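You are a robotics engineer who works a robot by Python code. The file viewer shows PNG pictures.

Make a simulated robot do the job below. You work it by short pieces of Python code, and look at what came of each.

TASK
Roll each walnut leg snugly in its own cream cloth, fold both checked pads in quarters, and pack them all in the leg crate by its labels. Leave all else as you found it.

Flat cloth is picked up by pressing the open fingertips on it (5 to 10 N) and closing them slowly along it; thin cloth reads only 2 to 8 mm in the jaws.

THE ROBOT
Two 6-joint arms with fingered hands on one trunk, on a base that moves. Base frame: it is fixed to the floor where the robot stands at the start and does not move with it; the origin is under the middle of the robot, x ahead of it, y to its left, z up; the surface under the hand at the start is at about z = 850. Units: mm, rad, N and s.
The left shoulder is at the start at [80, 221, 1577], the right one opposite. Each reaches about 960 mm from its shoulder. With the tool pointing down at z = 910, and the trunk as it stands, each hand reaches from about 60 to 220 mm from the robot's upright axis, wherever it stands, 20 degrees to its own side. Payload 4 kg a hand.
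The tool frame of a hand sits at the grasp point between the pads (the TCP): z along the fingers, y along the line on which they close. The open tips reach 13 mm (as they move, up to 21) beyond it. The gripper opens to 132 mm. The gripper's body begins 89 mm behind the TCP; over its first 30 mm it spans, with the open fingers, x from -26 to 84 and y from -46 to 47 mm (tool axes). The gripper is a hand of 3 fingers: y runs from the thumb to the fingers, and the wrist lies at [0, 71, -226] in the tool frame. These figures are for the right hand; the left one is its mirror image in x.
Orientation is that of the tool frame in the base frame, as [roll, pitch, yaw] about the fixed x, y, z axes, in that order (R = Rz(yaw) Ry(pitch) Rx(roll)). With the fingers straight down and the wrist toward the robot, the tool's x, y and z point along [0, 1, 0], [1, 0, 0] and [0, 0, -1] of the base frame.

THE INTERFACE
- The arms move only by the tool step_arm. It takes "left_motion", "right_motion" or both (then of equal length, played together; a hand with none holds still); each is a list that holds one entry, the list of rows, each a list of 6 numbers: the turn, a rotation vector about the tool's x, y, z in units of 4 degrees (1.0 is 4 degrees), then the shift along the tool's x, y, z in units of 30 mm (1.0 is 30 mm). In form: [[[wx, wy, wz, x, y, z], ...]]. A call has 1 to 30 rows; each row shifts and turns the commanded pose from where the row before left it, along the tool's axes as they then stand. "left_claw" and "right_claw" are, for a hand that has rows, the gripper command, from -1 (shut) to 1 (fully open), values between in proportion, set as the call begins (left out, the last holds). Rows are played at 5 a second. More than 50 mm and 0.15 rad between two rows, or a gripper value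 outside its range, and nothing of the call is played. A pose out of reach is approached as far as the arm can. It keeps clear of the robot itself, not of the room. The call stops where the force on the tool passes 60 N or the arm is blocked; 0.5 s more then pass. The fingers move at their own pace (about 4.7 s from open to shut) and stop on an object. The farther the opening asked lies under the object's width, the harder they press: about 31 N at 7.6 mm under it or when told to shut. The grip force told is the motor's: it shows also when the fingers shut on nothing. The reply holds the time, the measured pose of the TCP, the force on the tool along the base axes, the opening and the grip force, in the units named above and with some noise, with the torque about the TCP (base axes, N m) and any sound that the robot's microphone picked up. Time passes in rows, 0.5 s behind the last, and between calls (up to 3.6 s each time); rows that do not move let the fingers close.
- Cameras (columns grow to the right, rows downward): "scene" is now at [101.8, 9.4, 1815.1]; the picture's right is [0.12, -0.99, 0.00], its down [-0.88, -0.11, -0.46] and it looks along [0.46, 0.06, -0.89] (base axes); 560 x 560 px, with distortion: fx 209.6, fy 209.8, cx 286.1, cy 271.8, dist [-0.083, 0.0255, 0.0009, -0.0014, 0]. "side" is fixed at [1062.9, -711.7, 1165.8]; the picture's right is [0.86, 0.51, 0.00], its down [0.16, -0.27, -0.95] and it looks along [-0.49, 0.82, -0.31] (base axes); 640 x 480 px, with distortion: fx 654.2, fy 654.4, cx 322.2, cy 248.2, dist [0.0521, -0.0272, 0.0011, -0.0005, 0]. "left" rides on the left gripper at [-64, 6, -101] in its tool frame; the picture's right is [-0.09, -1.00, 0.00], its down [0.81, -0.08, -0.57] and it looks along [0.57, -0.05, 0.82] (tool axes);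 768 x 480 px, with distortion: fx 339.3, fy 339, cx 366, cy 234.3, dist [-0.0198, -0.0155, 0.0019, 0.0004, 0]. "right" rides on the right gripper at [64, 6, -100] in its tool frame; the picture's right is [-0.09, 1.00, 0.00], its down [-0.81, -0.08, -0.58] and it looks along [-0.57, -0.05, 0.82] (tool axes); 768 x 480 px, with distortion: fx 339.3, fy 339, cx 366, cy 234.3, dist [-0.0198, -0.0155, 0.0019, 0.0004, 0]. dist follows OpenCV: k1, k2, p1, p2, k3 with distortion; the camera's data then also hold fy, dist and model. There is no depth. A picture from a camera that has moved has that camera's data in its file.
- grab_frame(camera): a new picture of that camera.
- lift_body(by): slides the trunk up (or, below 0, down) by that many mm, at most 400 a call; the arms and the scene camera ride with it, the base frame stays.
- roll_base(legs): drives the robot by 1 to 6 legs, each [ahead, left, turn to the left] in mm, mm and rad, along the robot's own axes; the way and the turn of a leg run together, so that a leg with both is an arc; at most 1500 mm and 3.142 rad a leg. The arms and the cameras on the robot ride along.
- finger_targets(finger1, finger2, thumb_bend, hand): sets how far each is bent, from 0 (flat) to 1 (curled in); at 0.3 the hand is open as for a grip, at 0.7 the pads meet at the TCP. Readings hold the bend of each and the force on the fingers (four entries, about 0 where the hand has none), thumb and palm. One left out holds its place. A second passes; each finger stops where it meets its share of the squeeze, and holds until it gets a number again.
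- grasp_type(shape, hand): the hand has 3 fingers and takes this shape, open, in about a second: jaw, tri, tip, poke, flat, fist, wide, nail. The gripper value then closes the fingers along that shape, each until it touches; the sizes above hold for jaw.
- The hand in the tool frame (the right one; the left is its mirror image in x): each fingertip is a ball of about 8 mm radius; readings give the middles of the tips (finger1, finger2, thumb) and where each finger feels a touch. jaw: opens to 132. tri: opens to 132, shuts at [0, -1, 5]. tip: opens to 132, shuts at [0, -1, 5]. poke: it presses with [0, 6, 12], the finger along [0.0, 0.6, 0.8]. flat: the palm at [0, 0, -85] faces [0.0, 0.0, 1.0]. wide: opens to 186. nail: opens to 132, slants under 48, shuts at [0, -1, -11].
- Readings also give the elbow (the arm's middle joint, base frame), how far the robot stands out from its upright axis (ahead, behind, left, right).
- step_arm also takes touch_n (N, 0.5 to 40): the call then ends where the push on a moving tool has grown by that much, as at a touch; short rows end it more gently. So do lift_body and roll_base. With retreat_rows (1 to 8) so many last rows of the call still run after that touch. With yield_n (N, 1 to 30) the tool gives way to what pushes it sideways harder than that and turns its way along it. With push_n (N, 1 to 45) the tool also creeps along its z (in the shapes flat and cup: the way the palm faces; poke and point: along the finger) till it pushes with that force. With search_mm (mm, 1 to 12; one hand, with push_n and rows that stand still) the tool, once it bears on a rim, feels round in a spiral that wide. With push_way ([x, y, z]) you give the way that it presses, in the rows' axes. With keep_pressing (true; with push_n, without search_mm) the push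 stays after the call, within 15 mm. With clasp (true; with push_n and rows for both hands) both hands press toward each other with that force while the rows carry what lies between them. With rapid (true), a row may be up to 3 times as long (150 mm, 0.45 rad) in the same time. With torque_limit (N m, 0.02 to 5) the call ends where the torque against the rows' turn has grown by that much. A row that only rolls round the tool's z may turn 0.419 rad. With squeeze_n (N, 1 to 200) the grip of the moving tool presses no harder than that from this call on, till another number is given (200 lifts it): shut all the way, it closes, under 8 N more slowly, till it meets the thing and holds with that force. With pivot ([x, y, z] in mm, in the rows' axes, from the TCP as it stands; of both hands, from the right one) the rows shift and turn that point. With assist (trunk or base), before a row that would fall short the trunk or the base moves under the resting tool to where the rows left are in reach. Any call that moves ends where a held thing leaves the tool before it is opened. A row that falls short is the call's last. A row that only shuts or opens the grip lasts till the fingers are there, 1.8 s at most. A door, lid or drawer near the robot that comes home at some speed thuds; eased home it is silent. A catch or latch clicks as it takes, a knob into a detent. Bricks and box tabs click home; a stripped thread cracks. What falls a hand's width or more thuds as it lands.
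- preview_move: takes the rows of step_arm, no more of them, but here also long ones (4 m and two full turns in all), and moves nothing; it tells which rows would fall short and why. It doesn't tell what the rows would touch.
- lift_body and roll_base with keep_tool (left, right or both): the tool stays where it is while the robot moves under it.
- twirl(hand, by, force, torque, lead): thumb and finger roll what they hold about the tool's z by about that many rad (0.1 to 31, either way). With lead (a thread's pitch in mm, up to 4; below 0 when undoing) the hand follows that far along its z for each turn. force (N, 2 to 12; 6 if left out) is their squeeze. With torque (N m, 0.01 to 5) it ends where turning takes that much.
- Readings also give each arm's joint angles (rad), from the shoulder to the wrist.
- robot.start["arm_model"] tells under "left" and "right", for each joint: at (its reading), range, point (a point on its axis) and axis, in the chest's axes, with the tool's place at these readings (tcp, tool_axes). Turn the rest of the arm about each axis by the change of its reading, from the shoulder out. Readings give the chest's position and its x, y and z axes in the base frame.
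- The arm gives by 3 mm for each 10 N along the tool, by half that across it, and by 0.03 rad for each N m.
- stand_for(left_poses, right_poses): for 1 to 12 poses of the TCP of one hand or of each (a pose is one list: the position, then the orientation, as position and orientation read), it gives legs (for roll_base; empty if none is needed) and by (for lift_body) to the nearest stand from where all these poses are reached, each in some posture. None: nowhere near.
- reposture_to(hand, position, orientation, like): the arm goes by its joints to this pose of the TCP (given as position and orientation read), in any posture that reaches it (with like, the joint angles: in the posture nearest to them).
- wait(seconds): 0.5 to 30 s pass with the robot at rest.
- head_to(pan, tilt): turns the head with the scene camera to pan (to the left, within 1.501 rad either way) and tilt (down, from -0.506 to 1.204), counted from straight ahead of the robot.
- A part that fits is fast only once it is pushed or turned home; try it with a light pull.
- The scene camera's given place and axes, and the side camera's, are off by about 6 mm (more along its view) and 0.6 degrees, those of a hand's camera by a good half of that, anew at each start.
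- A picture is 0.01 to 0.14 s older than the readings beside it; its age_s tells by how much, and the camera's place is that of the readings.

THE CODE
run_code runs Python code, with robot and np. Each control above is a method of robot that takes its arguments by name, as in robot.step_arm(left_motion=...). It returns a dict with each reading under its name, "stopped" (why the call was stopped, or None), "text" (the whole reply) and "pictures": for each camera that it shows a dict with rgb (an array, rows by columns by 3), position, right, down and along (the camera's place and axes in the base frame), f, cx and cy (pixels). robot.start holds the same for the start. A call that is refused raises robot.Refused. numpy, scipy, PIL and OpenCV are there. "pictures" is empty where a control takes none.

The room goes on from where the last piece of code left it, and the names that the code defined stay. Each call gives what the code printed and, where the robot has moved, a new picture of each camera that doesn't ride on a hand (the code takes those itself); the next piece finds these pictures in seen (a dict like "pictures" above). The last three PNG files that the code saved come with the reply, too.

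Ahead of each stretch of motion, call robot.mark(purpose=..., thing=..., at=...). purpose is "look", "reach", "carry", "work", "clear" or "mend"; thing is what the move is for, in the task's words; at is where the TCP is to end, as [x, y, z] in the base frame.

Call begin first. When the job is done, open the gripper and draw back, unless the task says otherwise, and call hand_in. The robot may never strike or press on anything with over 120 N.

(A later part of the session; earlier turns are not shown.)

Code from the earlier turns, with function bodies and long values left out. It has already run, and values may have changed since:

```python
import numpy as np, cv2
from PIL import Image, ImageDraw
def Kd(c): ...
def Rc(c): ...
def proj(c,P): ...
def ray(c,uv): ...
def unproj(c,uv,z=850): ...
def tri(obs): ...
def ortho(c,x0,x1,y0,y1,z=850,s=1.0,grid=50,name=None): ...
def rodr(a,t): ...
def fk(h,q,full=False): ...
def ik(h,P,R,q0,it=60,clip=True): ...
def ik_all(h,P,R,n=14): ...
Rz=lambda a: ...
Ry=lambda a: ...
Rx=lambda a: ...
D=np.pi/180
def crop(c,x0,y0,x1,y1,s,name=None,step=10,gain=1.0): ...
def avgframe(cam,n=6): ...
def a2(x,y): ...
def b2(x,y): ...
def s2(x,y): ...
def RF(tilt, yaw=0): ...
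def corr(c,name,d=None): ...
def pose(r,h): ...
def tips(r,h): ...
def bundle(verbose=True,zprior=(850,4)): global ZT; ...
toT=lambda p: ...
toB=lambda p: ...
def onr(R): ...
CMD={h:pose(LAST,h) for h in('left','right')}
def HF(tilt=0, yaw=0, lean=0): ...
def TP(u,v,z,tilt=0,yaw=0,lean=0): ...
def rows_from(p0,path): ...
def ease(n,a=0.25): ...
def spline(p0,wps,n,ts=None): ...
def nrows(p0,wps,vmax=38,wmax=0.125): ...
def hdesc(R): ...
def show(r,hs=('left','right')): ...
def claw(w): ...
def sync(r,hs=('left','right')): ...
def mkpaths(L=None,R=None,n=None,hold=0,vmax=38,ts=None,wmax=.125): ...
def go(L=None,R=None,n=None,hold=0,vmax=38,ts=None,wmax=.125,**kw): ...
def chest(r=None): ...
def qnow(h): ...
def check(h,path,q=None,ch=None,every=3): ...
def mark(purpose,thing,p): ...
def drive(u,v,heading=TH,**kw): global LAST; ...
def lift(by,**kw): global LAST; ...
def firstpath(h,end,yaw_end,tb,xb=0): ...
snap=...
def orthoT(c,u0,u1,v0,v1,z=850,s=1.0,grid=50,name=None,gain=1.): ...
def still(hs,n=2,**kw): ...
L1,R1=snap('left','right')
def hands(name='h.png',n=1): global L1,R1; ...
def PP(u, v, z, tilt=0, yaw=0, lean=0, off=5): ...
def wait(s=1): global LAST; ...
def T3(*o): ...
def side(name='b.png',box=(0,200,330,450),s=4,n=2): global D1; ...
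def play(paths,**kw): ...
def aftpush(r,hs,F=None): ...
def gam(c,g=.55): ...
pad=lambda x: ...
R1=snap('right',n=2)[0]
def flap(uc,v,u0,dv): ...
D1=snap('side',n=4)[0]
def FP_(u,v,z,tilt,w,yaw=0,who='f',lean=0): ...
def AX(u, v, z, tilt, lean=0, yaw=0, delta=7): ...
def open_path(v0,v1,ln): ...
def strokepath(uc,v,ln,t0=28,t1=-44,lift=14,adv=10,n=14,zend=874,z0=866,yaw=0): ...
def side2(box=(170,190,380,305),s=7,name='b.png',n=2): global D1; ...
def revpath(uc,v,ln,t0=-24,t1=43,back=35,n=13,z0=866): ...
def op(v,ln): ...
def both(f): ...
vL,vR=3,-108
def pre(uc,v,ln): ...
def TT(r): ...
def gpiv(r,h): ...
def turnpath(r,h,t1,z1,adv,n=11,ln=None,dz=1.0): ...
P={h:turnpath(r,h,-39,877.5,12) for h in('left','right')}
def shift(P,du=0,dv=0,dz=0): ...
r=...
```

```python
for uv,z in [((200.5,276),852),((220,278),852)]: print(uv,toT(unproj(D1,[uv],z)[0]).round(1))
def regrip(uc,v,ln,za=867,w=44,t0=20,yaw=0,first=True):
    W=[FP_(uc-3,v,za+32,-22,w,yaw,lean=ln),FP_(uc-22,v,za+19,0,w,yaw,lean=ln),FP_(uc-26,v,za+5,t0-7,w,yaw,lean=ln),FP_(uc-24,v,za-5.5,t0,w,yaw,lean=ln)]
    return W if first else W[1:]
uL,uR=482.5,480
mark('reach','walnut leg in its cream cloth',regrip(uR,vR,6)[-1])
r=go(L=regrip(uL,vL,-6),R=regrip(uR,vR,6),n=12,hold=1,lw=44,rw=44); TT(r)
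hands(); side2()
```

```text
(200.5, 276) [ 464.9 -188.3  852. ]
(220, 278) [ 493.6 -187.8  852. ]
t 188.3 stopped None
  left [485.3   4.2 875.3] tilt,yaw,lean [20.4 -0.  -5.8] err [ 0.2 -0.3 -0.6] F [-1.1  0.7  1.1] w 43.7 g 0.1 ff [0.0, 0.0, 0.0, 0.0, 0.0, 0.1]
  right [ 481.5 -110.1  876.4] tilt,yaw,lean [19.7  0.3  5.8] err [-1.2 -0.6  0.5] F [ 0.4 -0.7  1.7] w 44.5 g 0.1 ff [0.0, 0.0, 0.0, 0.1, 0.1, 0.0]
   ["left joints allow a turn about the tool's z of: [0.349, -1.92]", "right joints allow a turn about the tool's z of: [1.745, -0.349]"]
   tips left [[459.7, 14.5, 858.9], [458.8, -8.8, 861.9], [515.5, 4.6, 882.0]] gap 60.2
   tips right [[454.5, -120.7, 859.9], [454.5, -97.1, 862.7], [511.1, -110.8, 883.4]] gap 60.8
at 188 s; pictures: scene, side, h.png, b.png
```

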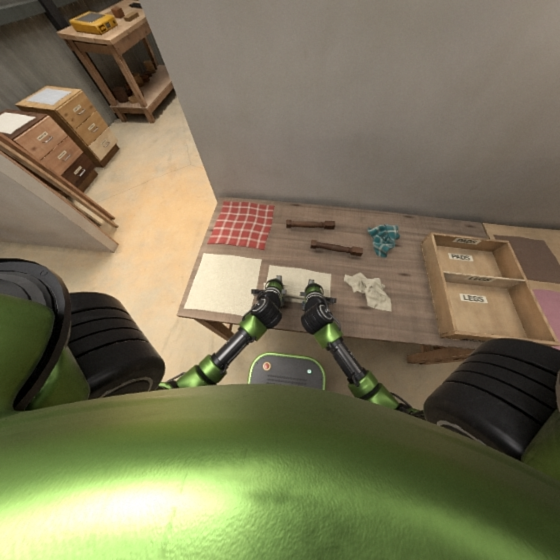

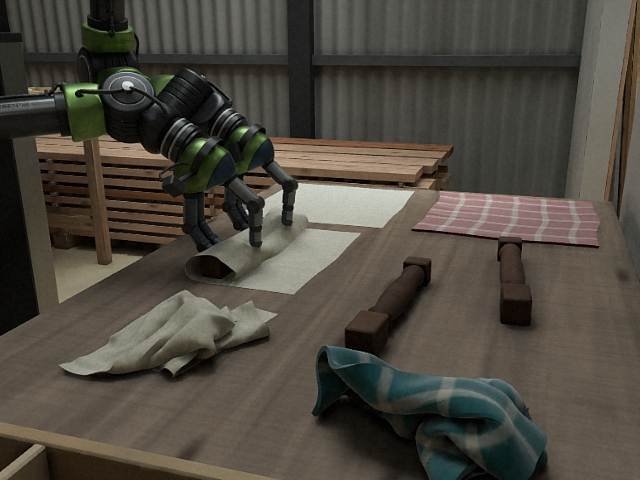

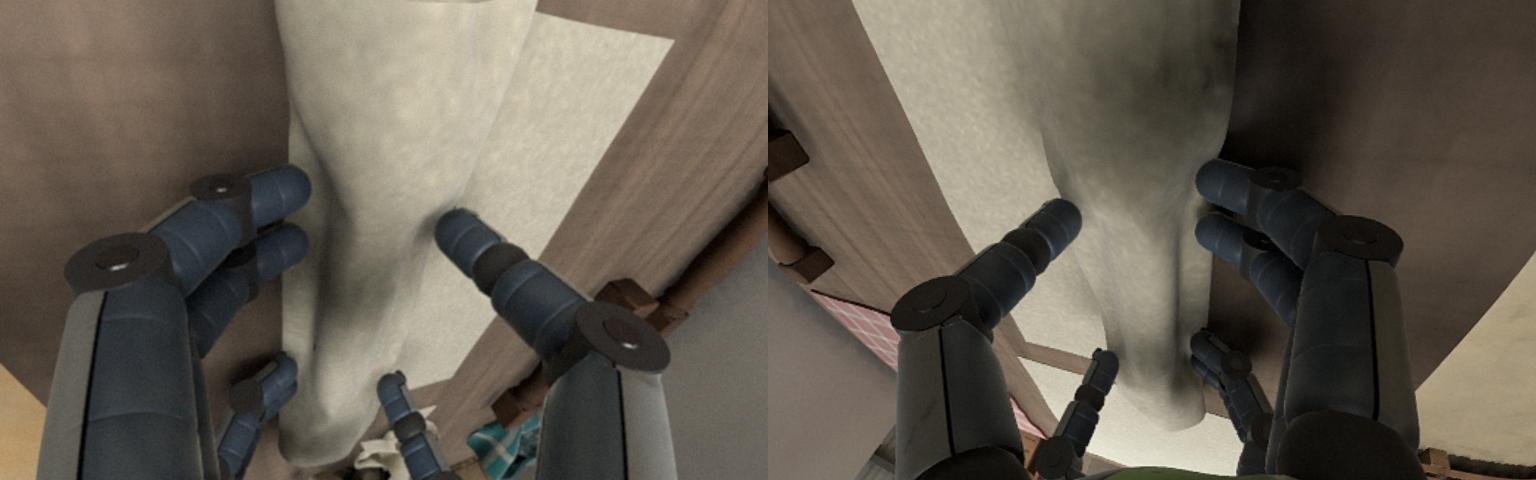

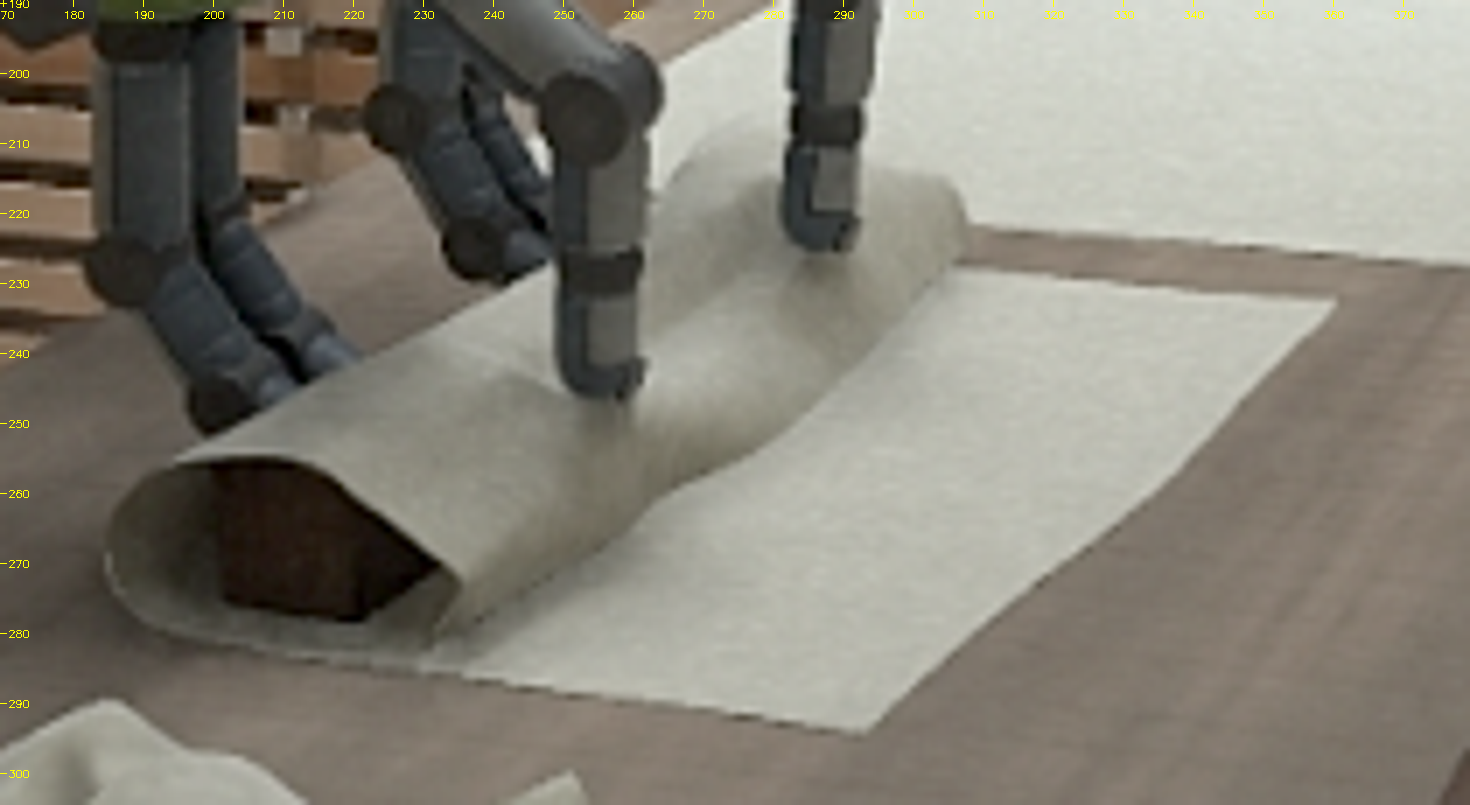

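```python
mark('work','roll the walnut leg in its cloth',CMD['right'])
r=still(['left','right'],3,lw=0,rw=0,squeeze_n=12); TT(r)
print(r['left_fingertips'],r['right_fingertips'])
hands(); side2()
```

```text
t 191.4 stopped None
  left [485.1   4.1 875.6] tilt,yaw,lean [20.4 -0.  -5.8] err [-0.  -0.4 -0.3] F [-1.7  0.2  0.9] w 24.7 g 12.0 ff [0.2, 0.1, 0.1, 0.0, 0.5, 0.0]
  right [ 481.4 -110.   877.1] tilt,yaw,lean [19.7  0.2  5.8] err [-1.3 -0.5  1.2] F [ 1.2 -0.8  3.3] w 23.9 g 11.6 ff [0.1, 0.4, 0.1, 0.0, 0.2, 0.1]
   ['left_mean force: [-1.24, 0.29, -0.21]', 'left_touch: [-, -, [-0.8, -23.3, 5.7]]', 'right_mean force: [0.33, -0.72, 2.3]', "left joints allow a turn about the tool's z of: [0.349, -1.92]", "right joints allow a turn about the tool's z of: [1.745, -0.349]"]
   tips left [[478.2, 15.0, 866.4], [475.8, -9.1, 867.8], [515.3, 4.6, 882.3]] gap 41.2
   tips right [[470.5, -121.0, 865.8], [472.8, -97.4, 868.6], [511.1, -110.1, 883.1]] gap 42.5
[[-11.8, 9.3, 5.1], [12.4, 11.9, 5.3], [0.2, -30.6, 4.2]] [[12.1, 13.7, 5.9], [-11.7, 11.3, 6.3], [-0.4, -30.0, 4.3]]
at 191 s; pictures: scene, side, h.png, b.png
```

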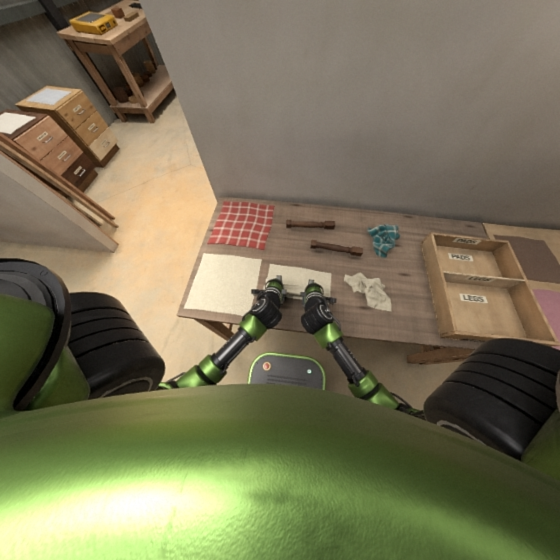

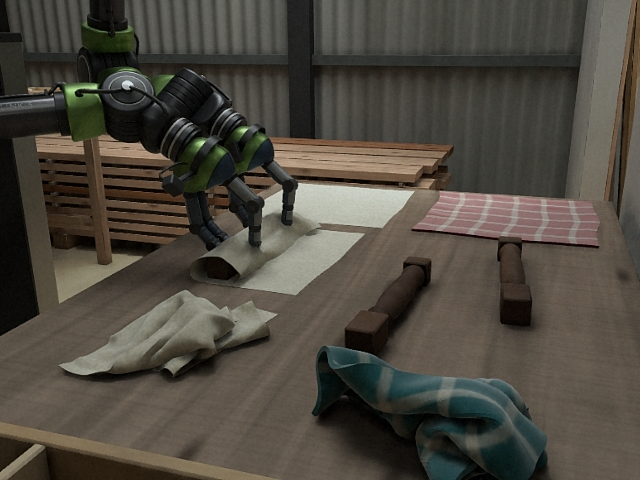

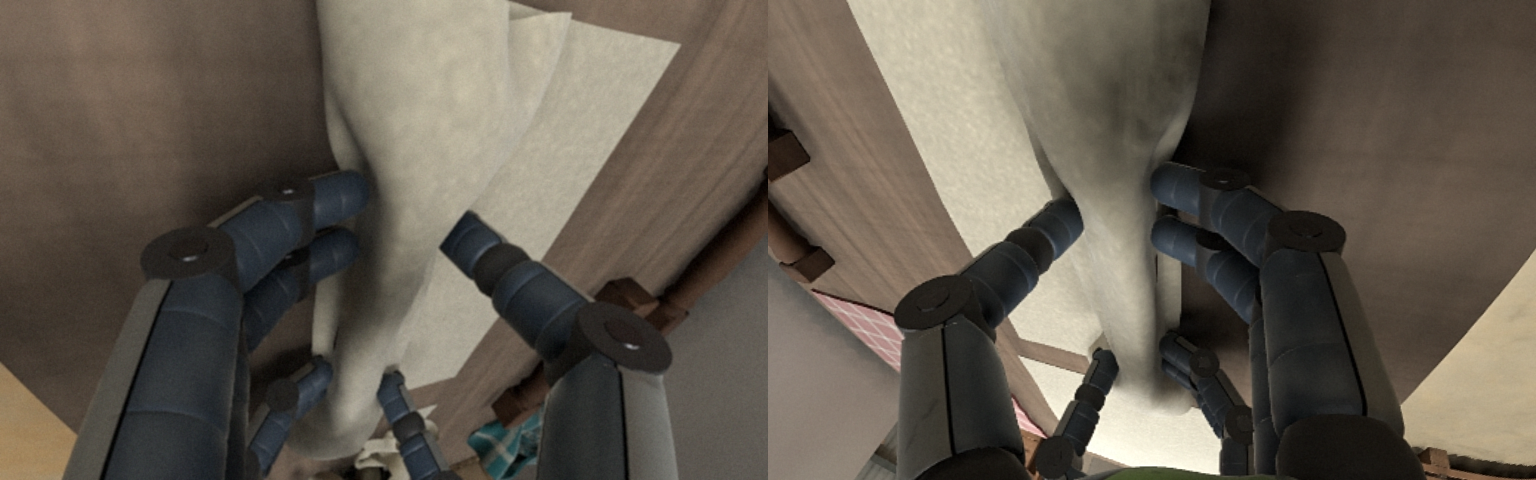

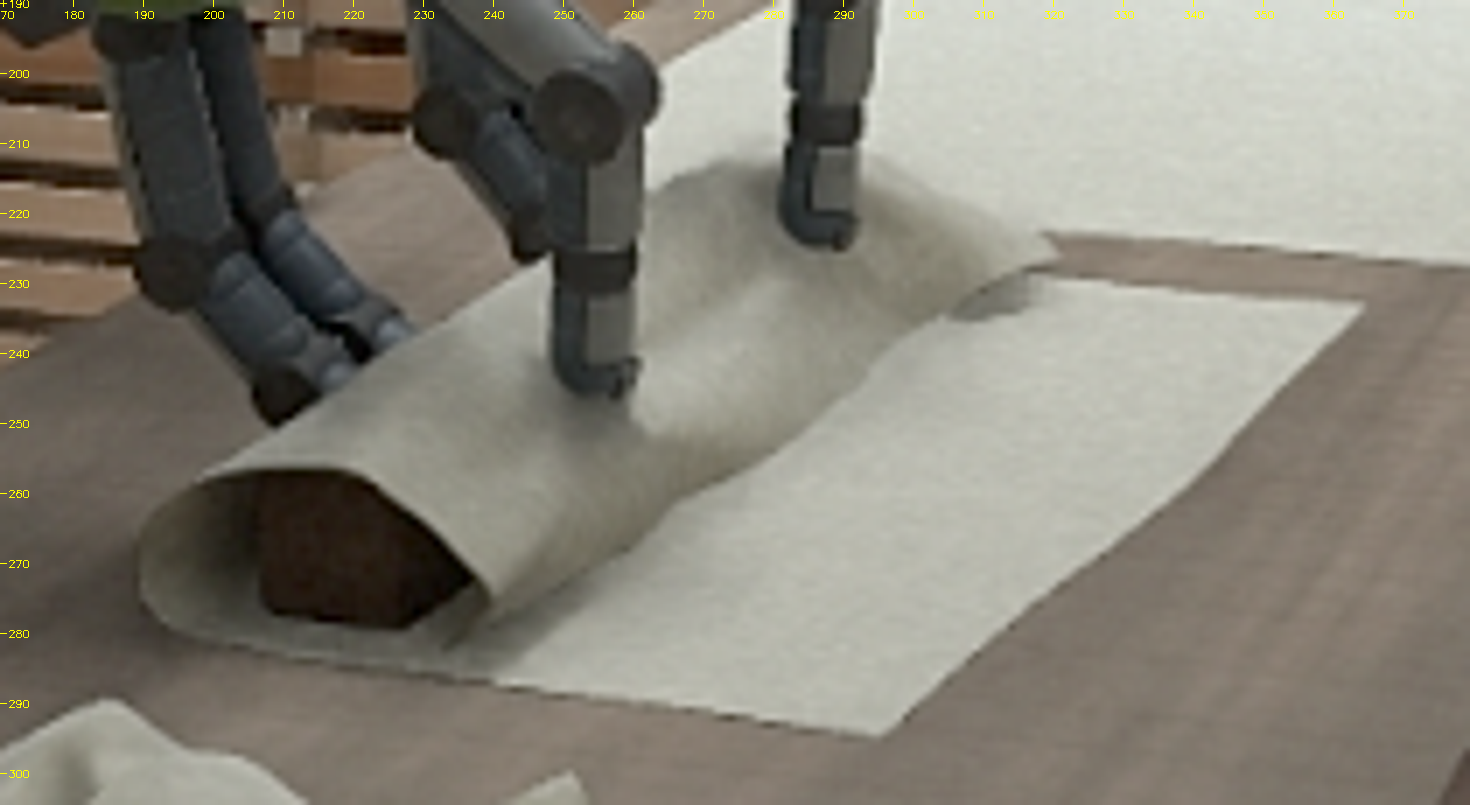

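```python
def GA(u,v,z,tilt,ln,y=0,delta=2,yaw=0):
    R=HF(tilt,yaw,ln); return (toB([u,v,z])-R@np.array([0,y,5+delta]),R)
uL,uR=497.5,492.5
mark('mend','walnut leg in its cream cloth',GA(uR,vR,867.5,17,6,-4))
r=go(L=GA(uL,vL,867.5,17,-6,-4),R=GA(uR,vR,867.5,17,6,-4),n=3,hold=1,lw=40,rw=40); TT(r)
r=still(['left','right'],2,lw=0,rw=0,squeeze_n=12); TT(r)
print(r['left_fingertips'],r['right_fingertips'])
hands(); side2()
```

```text
t 192.8 stopped None
  left [492.1   3.7 872.8] tilt,yaw,lean [17.2  0.2 -5.7] err [ 0.5  0.1 -0.2] F [0.5 0.3 1.3] w 39.8 g 0.0 ff [2.2, 0.0, 0.0, 0.0, 0.0, 0.1]
  right [ 485.7 -109.   873.4] tilt,yaw,lean [17.  -0.1  6. ] err [-0.9 -0.4  0.4] F [-0.  -1.5  1.6] w 40.8 g 0.0 ff [0.0, 0.1, 0.0, 0.1, 0.1, 0.0]
   ['left_touch: [[-15.5, 26.8, 13.8], -, -]', "left joints allow a turn about the tool's z of: [0.349, -1.745]", "right joints allow a turn about the tool's z of: [1.745, -0.349]"]
   tips left [[468.2, 14.8, 858.8], [467.3, -9.6, 861.3], [520.9, 3.9, 877.0]] gap 55.9
   tips right [[460.8, -118.4, 859.4], [459.9, -95.8, 862.3], [513.9, -109.7, 877.8]] gap 56.2
t 195.8 stopped None
  left [491.8   3.5 873.2] tilt,yaw,lean [17.2  0.  -5.7] err [ 0.1 -0.   0.2] F [-1.7  0.4  1.8] w 27.3 g 12.4 ff [0.5, 0.2, 0.0, 0.1, 0.2, 0.0]
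  right [ 485.9 -108.8  874.6] tilt,yaw,lean [17.1 -0.   6.1] err [-0.8 -0.3  1.6] F [ 0.5 -0.7  4. ] w 26.5 g 11.7 ff [0.7, 0.1, 0.0, 0.0, 0.8, 0.0]
   ['left_mean force: [-1.29, 0.13, 0.84]', 'left_touch: [[-11.6, 8.7, 7.1], -, -]', 'right_mean force: [0.25, -1.15, 2.78]', 'right_touch: [[11.9, 12.1, 7.9], -, [0.2, -18.2, 6.6]]', "left joints allow a turn about the tool's z of: [0.349, -1.745]", "right joints allow a turn about the tool's z of: [1.745, -0.349]"]
   tips left [[477.9, 14.7, 862.1], [476.6, -8.8, 863.0], [519.8, 4.1, 878.5]] gap 45.4
   tips right [[471.8, -119.7, 862.8], [470.9, -95.8, 866.4], [512.0, -109.1, 878.5]] gap 42.9
[[-12.2, 16.2, 5.4], [11.2, 17.9, 6.4], [0.0, -28.4, 3.2]] [[12.1, 16.5, 6.0], [-12.1, 17.1, 4.8], [-0.2, -26.1, 3.9]]
at 196 s; pictures: scene, side, h.png, b.png
```

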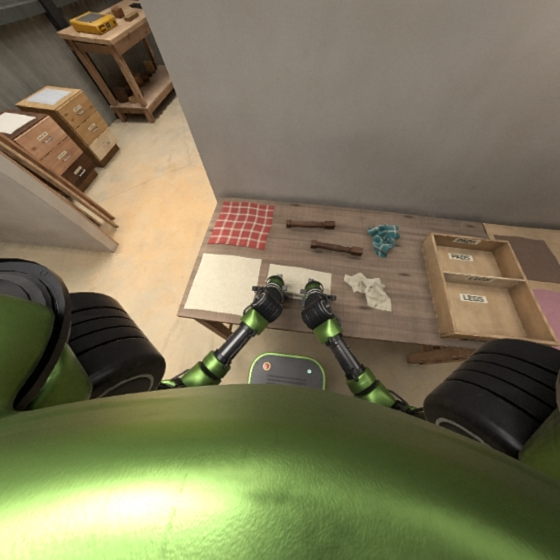

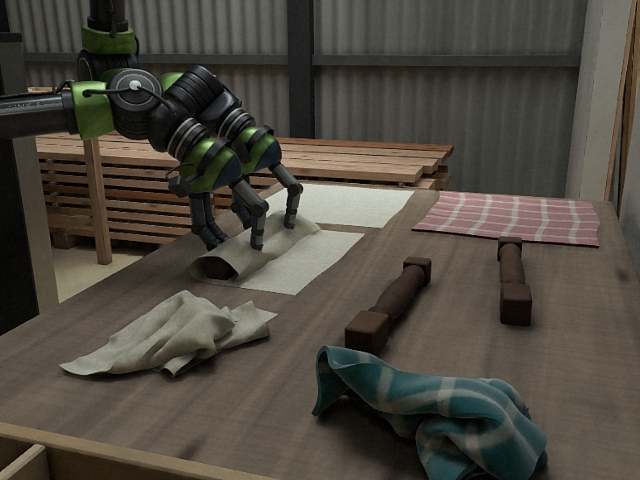

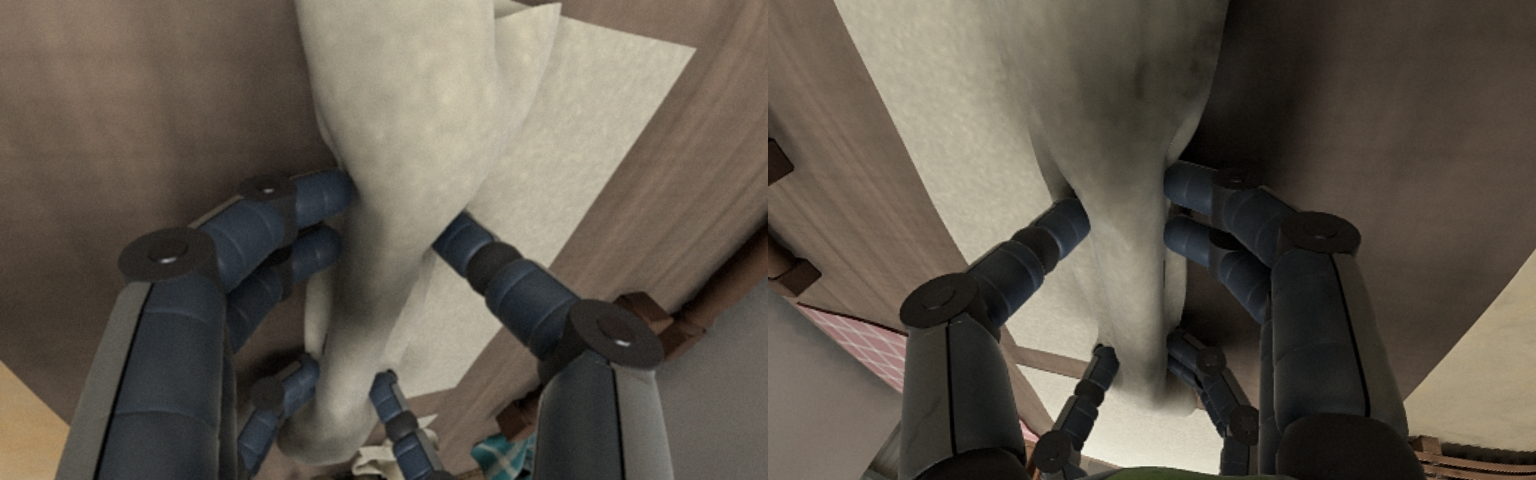

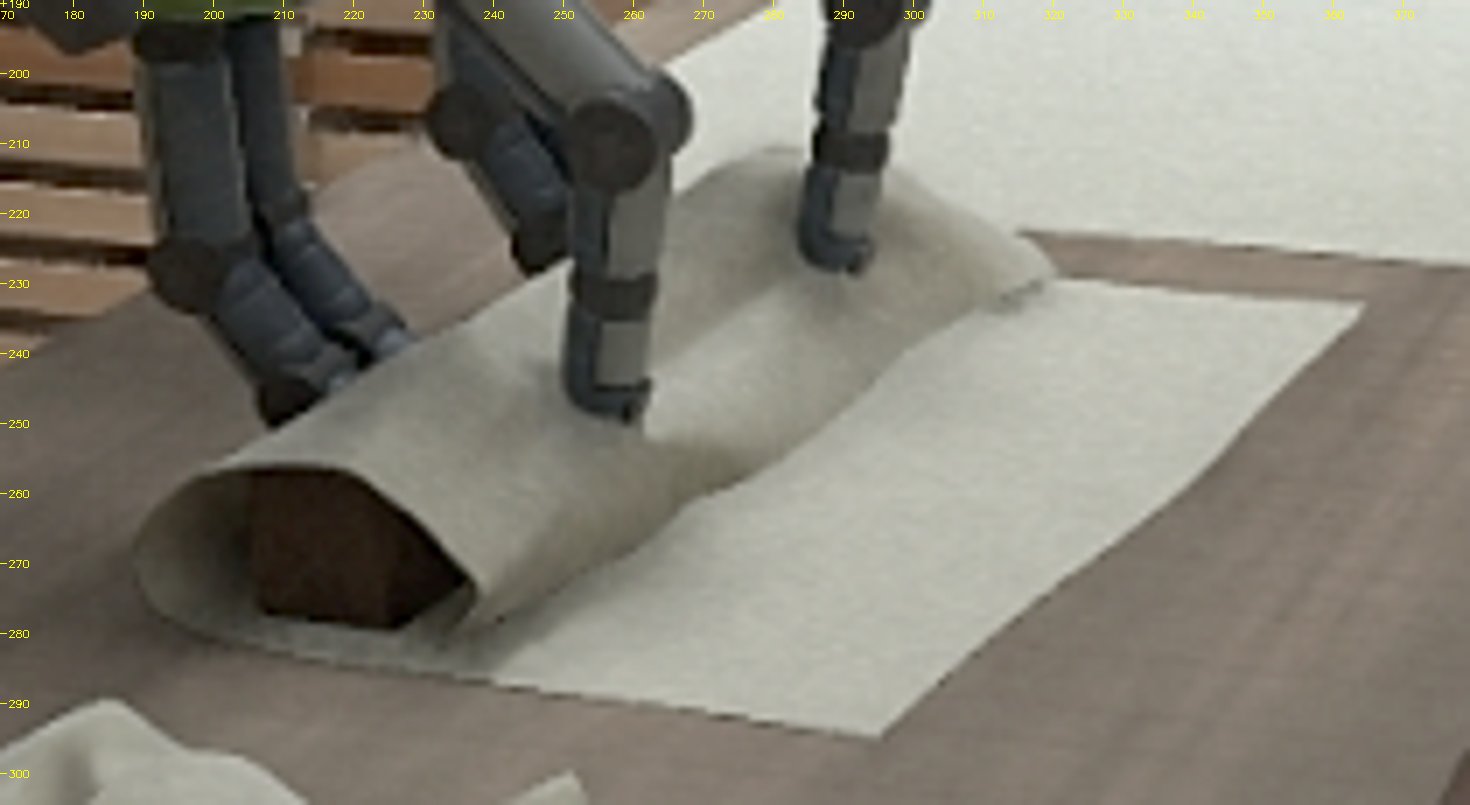

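```python
P={h:turnpath(r,h,-43,875.5,16,n=12,dz=2.5) for h in('left','right')}
mark('work','roll the walnut leg in its cloth',P['right'][-1])
r=play(P); TT(r)
hands(); side2()
```

```text
left axis [499.1   3.  867.9] -> [515.1   3.  875.5]
right axis [ 493.2 -108.   867.5] -> [ 509.2 -108.   875.5]
t 198.8 stopped None
  left [516.    4.  884.4] tilt,yaw,lean [-43.    0.   -5.9] err [ 0.2  0.  -0.1] F [ 1.2 -3.   4.2] w 25.7 g 12.3 ff [0.9, 0.2, 0.0, 0.0, 0.2, 0.1]
  right [ 510.4 -108.7  885.5] tilt,yaw,lean [-43.5  -0.2   6.1] err [-0.2  0.2  1.6] F [1.3 1.7 3.2] w 25.5 g 12.1 ff [0.8, 0.2, 0.0, 0.0, 0.7, 0.0]
   ['left_touch: [[-11.3, 10.2, 7.5], -, [-0.1, -17.5, 6.8]]', 'right_touch: [[12.4, 11.3, 7.0], -, [-0.9, -17.7, 7.7]]', "left joints allow a turn about the tool's z of: [0.175, -0.873]", "right joints allow a turn about the tool's z of: [0.873, -0.175]"]
   tips left [[499.9, 16.8, 891.1], [500.8, -7.3, 892.3], [532.8, 2.2, 865.7]] gap 41.5
   tips right [[493.2, -121.2, 891.6], [495.2, -97.5, 893.8], [525.4, -106.6, 865.8]] gap 41.3
at 199 s; pictures: scene, side, h.png, b.png
```

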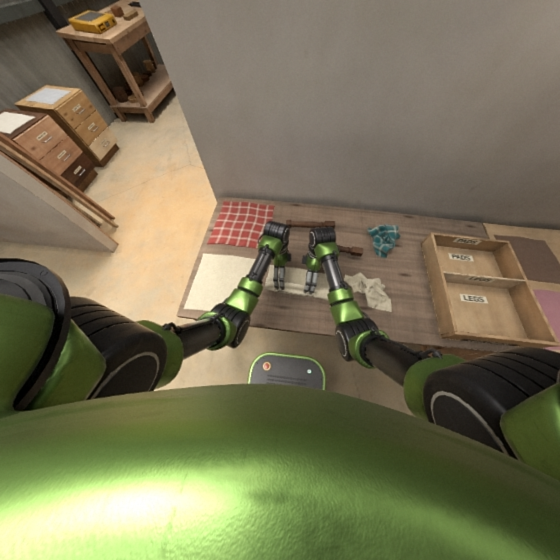

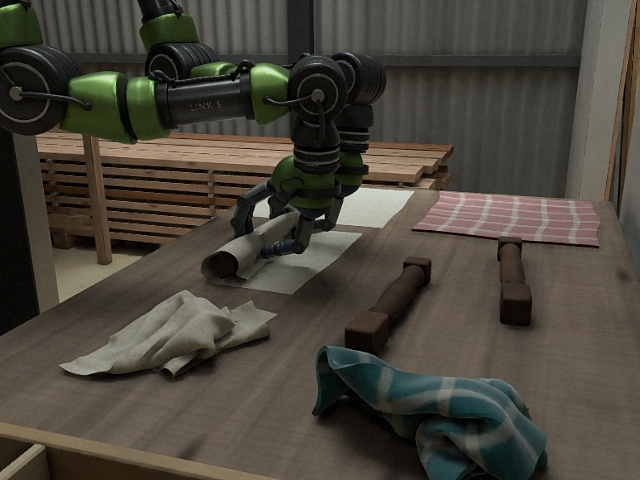

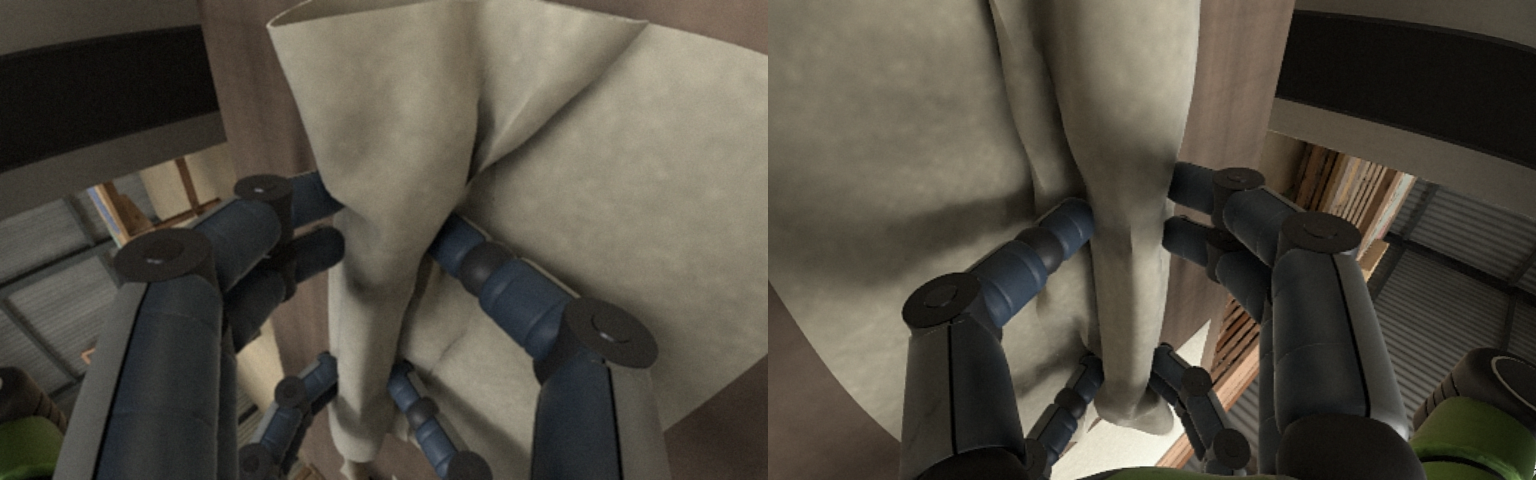

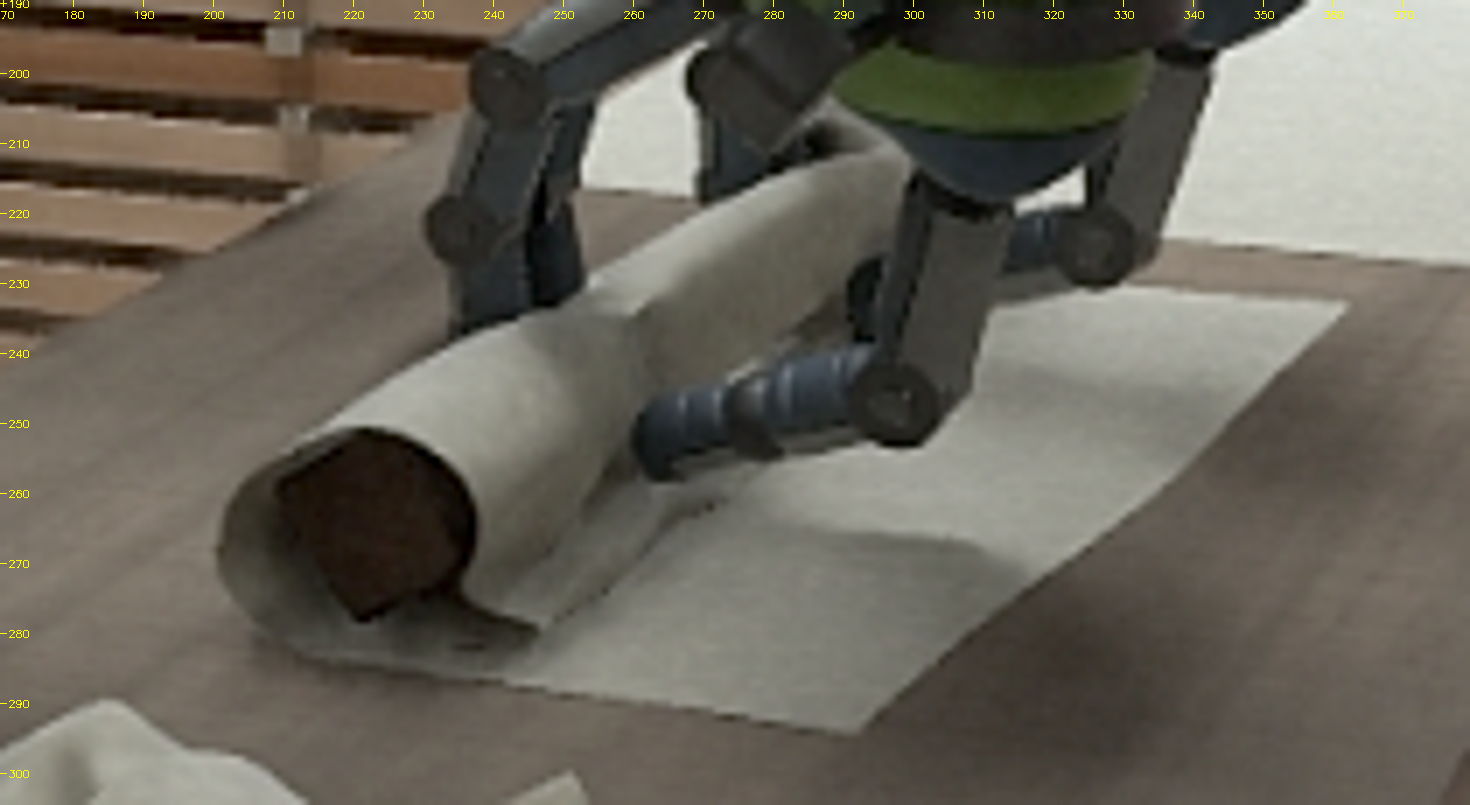

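```python
def relpath(h,uc,v,ln,yaw=0):
    return [shift(CMD[h],7,0,2),shift(CMD[h],16,0,4),GA(uc+6,v,885,-20,ln,0,yaw=yaw),GA(uc-2,v,886,0,ln,0,yaw=yaw)]
r=go(L=relpath('left',527,vL,-6),R=relpath('right',522,vR,6),n=11,lw=46,rw=46); TT(r)
hands(); side2()
```

```text
t 201.4 stopped None
  left [525.7   3.6 891.4] tilt,yaw,lean [ 0.   0.1 -5.7] err [ 0.7 -0.1 -1.6] F [ 0.7 -0.3 -0.7] w 45.2 g 0.1 ff [0.0, 0.1, 0.0, 0.0, 0.0, 0.0]
  right [ 519.8 -109.2  893.6] tilt,yaw,lean [-0.2 -0.   5.8] err [-0.2 -0.4  0.6] F [ 0.4 -0.7 -0.2] w 45.0 g 0.1 ff [0.0, 0.1, 0.1, 0.0, 0.0, 0.0]
   ["left joints allow a turn about the tool's z of: [0.175, -1.396]", "right joints allow a turn about the tool's z of: [1.396, -0.175]"]
   tips left [[494.6, 15.3, 885.0], [495.6, -8.9, 885.9], [557.5, 3.6, 887.8]] gap 62.4
   tips right [[489.0, -120.2, 886.9], [489.2, -96.4, 889.8], [551.9, -108.5, 889.4]] gap 62.8
at 201 s; pictures: scene, side, h.png, b.png
```

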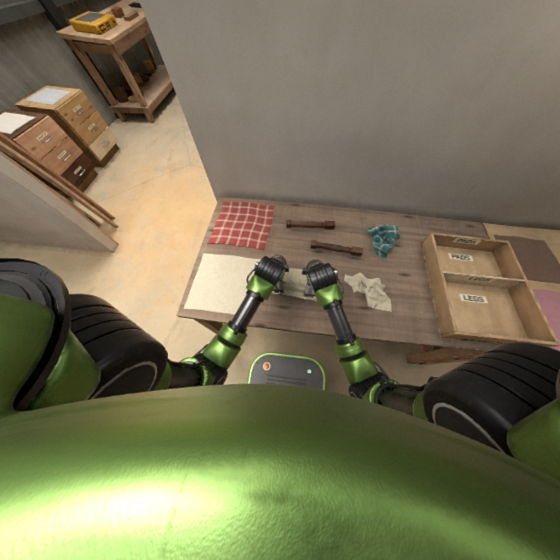

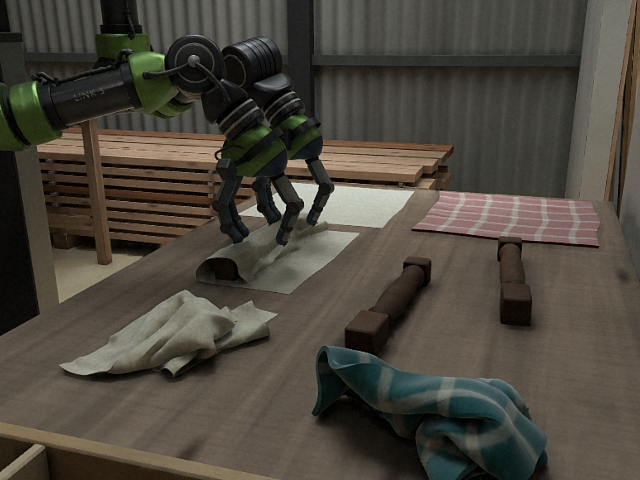

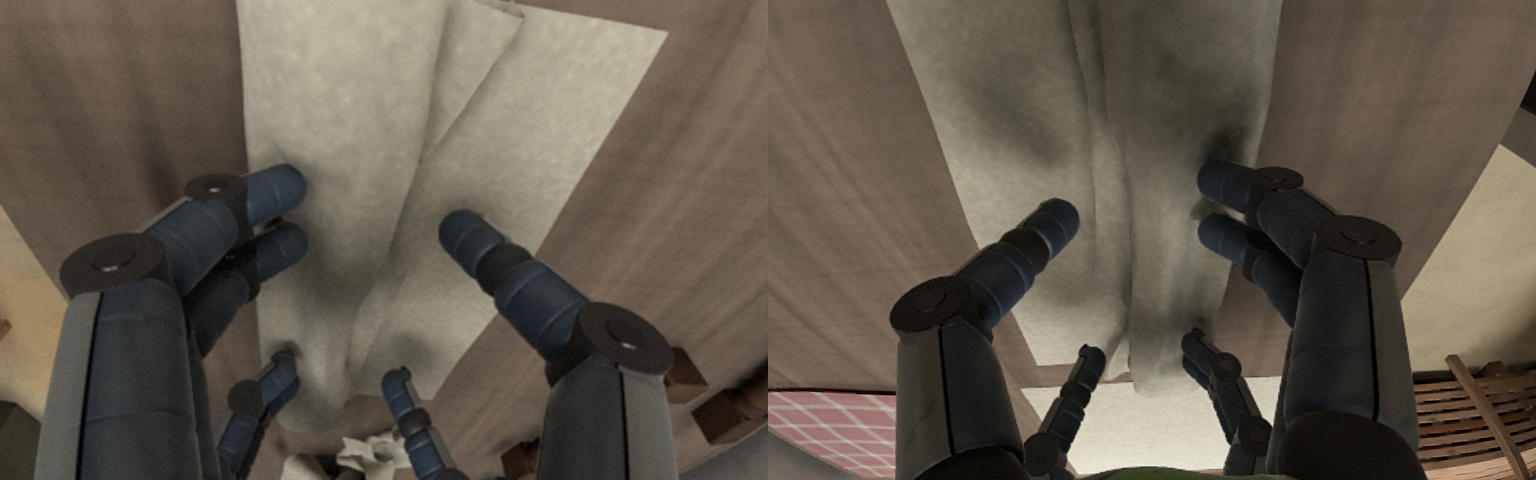

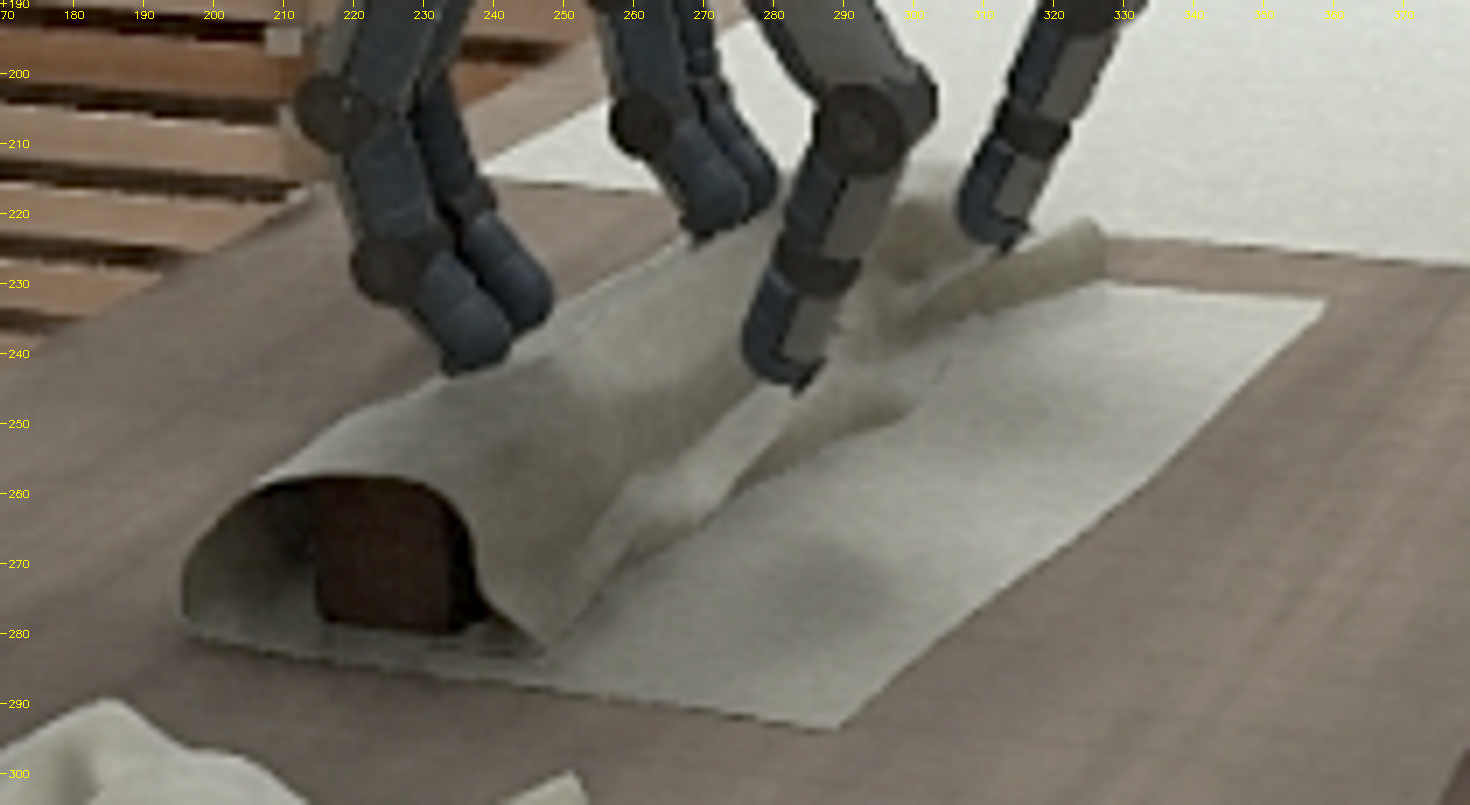

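```python
def U(c,pts,z): 
    return [toT(p).round(1).tolist() for p in unproj(c,pts,z)]
print(U(D1,[(215,278),(234,280),(289,293.5),(359,232.5),(196,279)],852))
print('L front',U(L1,[(440,30),(425,150),(400,230),(355,330)],864))
print('R front',U(R1,[(1110-768,100),(1127-768,180),(1130-768,260),(1130-768,340)],864))
print('L rear',U(L1,[(238,20),(245,160),(258,320)],858))
print('R rear',U(R1,[(1280-768,20),(1262-768,150),(1222-768,310)],858))
S1=snap('scene',n=3)[0]
orthoT(S1,400,680,-260,130,870,3.0,20,'o.png',1.0)
im=np.hstack([gam(L1,.8)['rgb'],gam(R1,.8)['rgb']]).copy()
for c,off in((L1,0),(R1,768)):
    for uu,col in((490,(255,0,0)),(505,(0,255,0)),(520,(0,0,255))):
        pts=proj(c,np.array([toB([uu,v,868]) for v in np.arange(-190,60,10)]))
        for p in pts:
            if 0<=p[0]<768 and 0<=p[1]<480: cv2.circle(im,(int(p[0])+off,int(p[1])),2,col,-1)
Image.fromarray(im).save('h.png')
```

```text
[[487.1, -189.7, 852.0], [514.7, -189.3, 852.0], [601.4, -212.9, 852.0], [617.7, 66.4, 852.0], [464.6, -200.2, 852.0]]
L front [[540.5, 61.8, 864.0], [544.2, 22.4, 864.0], [541.3, -17.0, 864.0], [527.3, -96.4, 864.0]]
R front [[526.9, -144.2, 864.0], [524.3, -108.3, 864.0], [528.1, -57.7, 864.0], [536.1, 21.0, 864.0]]
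L rear [[478.1, 57.6, 858.0], [474.3, 7.9, 858.0], [468.1, -101.6, 858.0]]
R rear [[464.6, -164.5, 858.0], [463.8, -114.2, 858.0], [472.7, 1.5, 858.0]]
at 201 s; pictures: o.png, h.png
```

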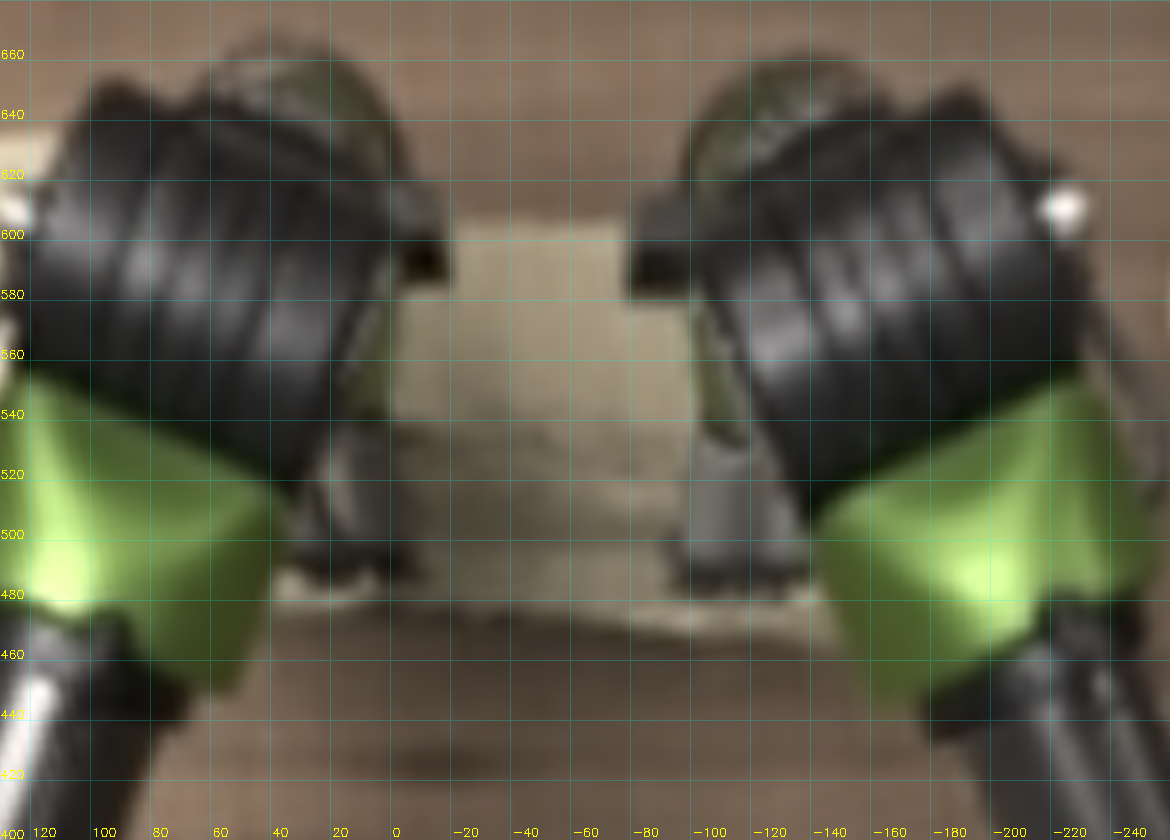

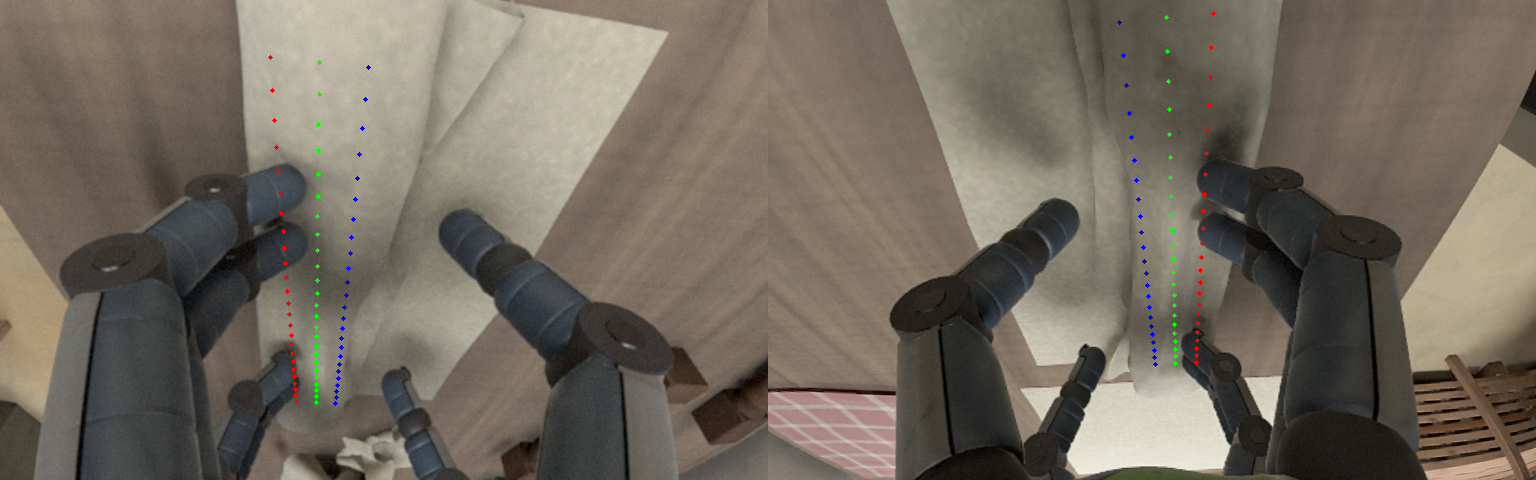

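```python
def down(uc,v,ln,za=868,t0=17,yaw=0): return [GA(uc-1,v,za+14,8,ln,-1,yaw=yaw),GA(uc,v,za,t0,ln,-3,delta=1.5,yaw=yaw)]
uL,uR=516,507
mark('reach','walnut leg in its cream cloth',down(uR,vR,6)[-1])
r=go(L=down(uL,vL-2,-6),R=down(uR,vR-2,6),n=6,hold=1,lw=42,rw=42); TT(r)
mark('work','roll the walnut leg in its cloth',CMD['right'])
if max(abs(r['left_wrist_force'][2]),abs(r['right_wrist_force'][2]))<9:
    r=still(['left','right'],2,lw=0,rw=0,squeeze_n=12); TT(r)
print(r['left_fingertips'],r['right_fingertips'])
hands(); side2()
```

```text
t 203.2 stopped None
  left [511.2   1.  873.3] tilt,yaw,lean [17.1 -0.1 -5.6] err [-0.1 -0.6 -0. ] F [-1.3  0.3  2.2] w 42.9 g 0.0 ff [0.0, 0.0, 0.1, 0.0, 0.0, 0.1]
  right [ 501.8 -110.5  874.2] tilt,yaw,lean [16.8  0.3  5.8] err [-0.4  0.   0.9] F [-0.2 -0.8  1.7] w 42.4 g 0.1 ff [0.0, 0.1, 0.1, 0.0, 0.0, 0.1]
   ["left joints allow a turn about the tool's z of: [0.349, -1.92]", "right joints allow a turn about the tool's z of: [1.745, -0.349]"]
   tips left [[485.5, 12.1, 859.0], [484.5, -12.0, 860.8], [541.6, 1.2, 877.3]] gap 59.2
   tips right [[475.6, -121.1, 860.4], [476.7, -96.9, 863.0], [532.0, -111.1, 879.5]] gap 58.7
t 205.6 stopped None
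  left [511.5   1.2 872.3] tilt,yaw,lean [17.1 -0.1 -5.6] err [ 0.3 -0.4 -1. ] F [-0.2 -0.2 -0.7] w 24.7 g 12.0 ff [0.4, 0.2, 0.0, 0.1, 0.5, 0.1]
  right [ 501.7 -110.6  873.6] tilt,yaw,lean [16.8  0.2  5.8] err [-0.6 -0.   0.3] F [ 0.2 -0.2  1. ] w 25.7 g 11.9 ff [0.4, 0.3, 0.1, 0.0, 1.0, 0.0]
   ['left_mean force: [-0.64, 0.03, -0.07]', 'left_touch: [[-10.8, 8.4, 6.1], -, [-0.7, -19.6, 4.7]]', 'right_mean force: [0.08, -0.81, 1.62]', 'right_touch: [[11.9, 8.5, 5.1], -, [-0.9, -21.4, 3.8]]', "left joints allow a turn about the tool's z of: [0.349, -1.92]", "right joints allow a turn about the tool's z of: [1.745, -0.349]"]
   tips left [[499.3, 12.3, 861.3], [496.2, -11.8, 862.7], [539.9, 0.9, 876.4]] gap 44.5
   tips right [[489.2, -121.6, 862.6], [489.4, -98.2, 865.2], [531.9, -111.2, 878.9]] gap 45.1
[[-12.1, 14.6, 5.8], [12.0, 17.8, 5.9], [0.6, -28.3, 4.4]] [[12.0, 14.8, 5.8], [-11.5, 14.5, 5.7], [0.2, -30.5, 3.6]]
at 206 s; pictures: scene, side, h.png, b.png
```

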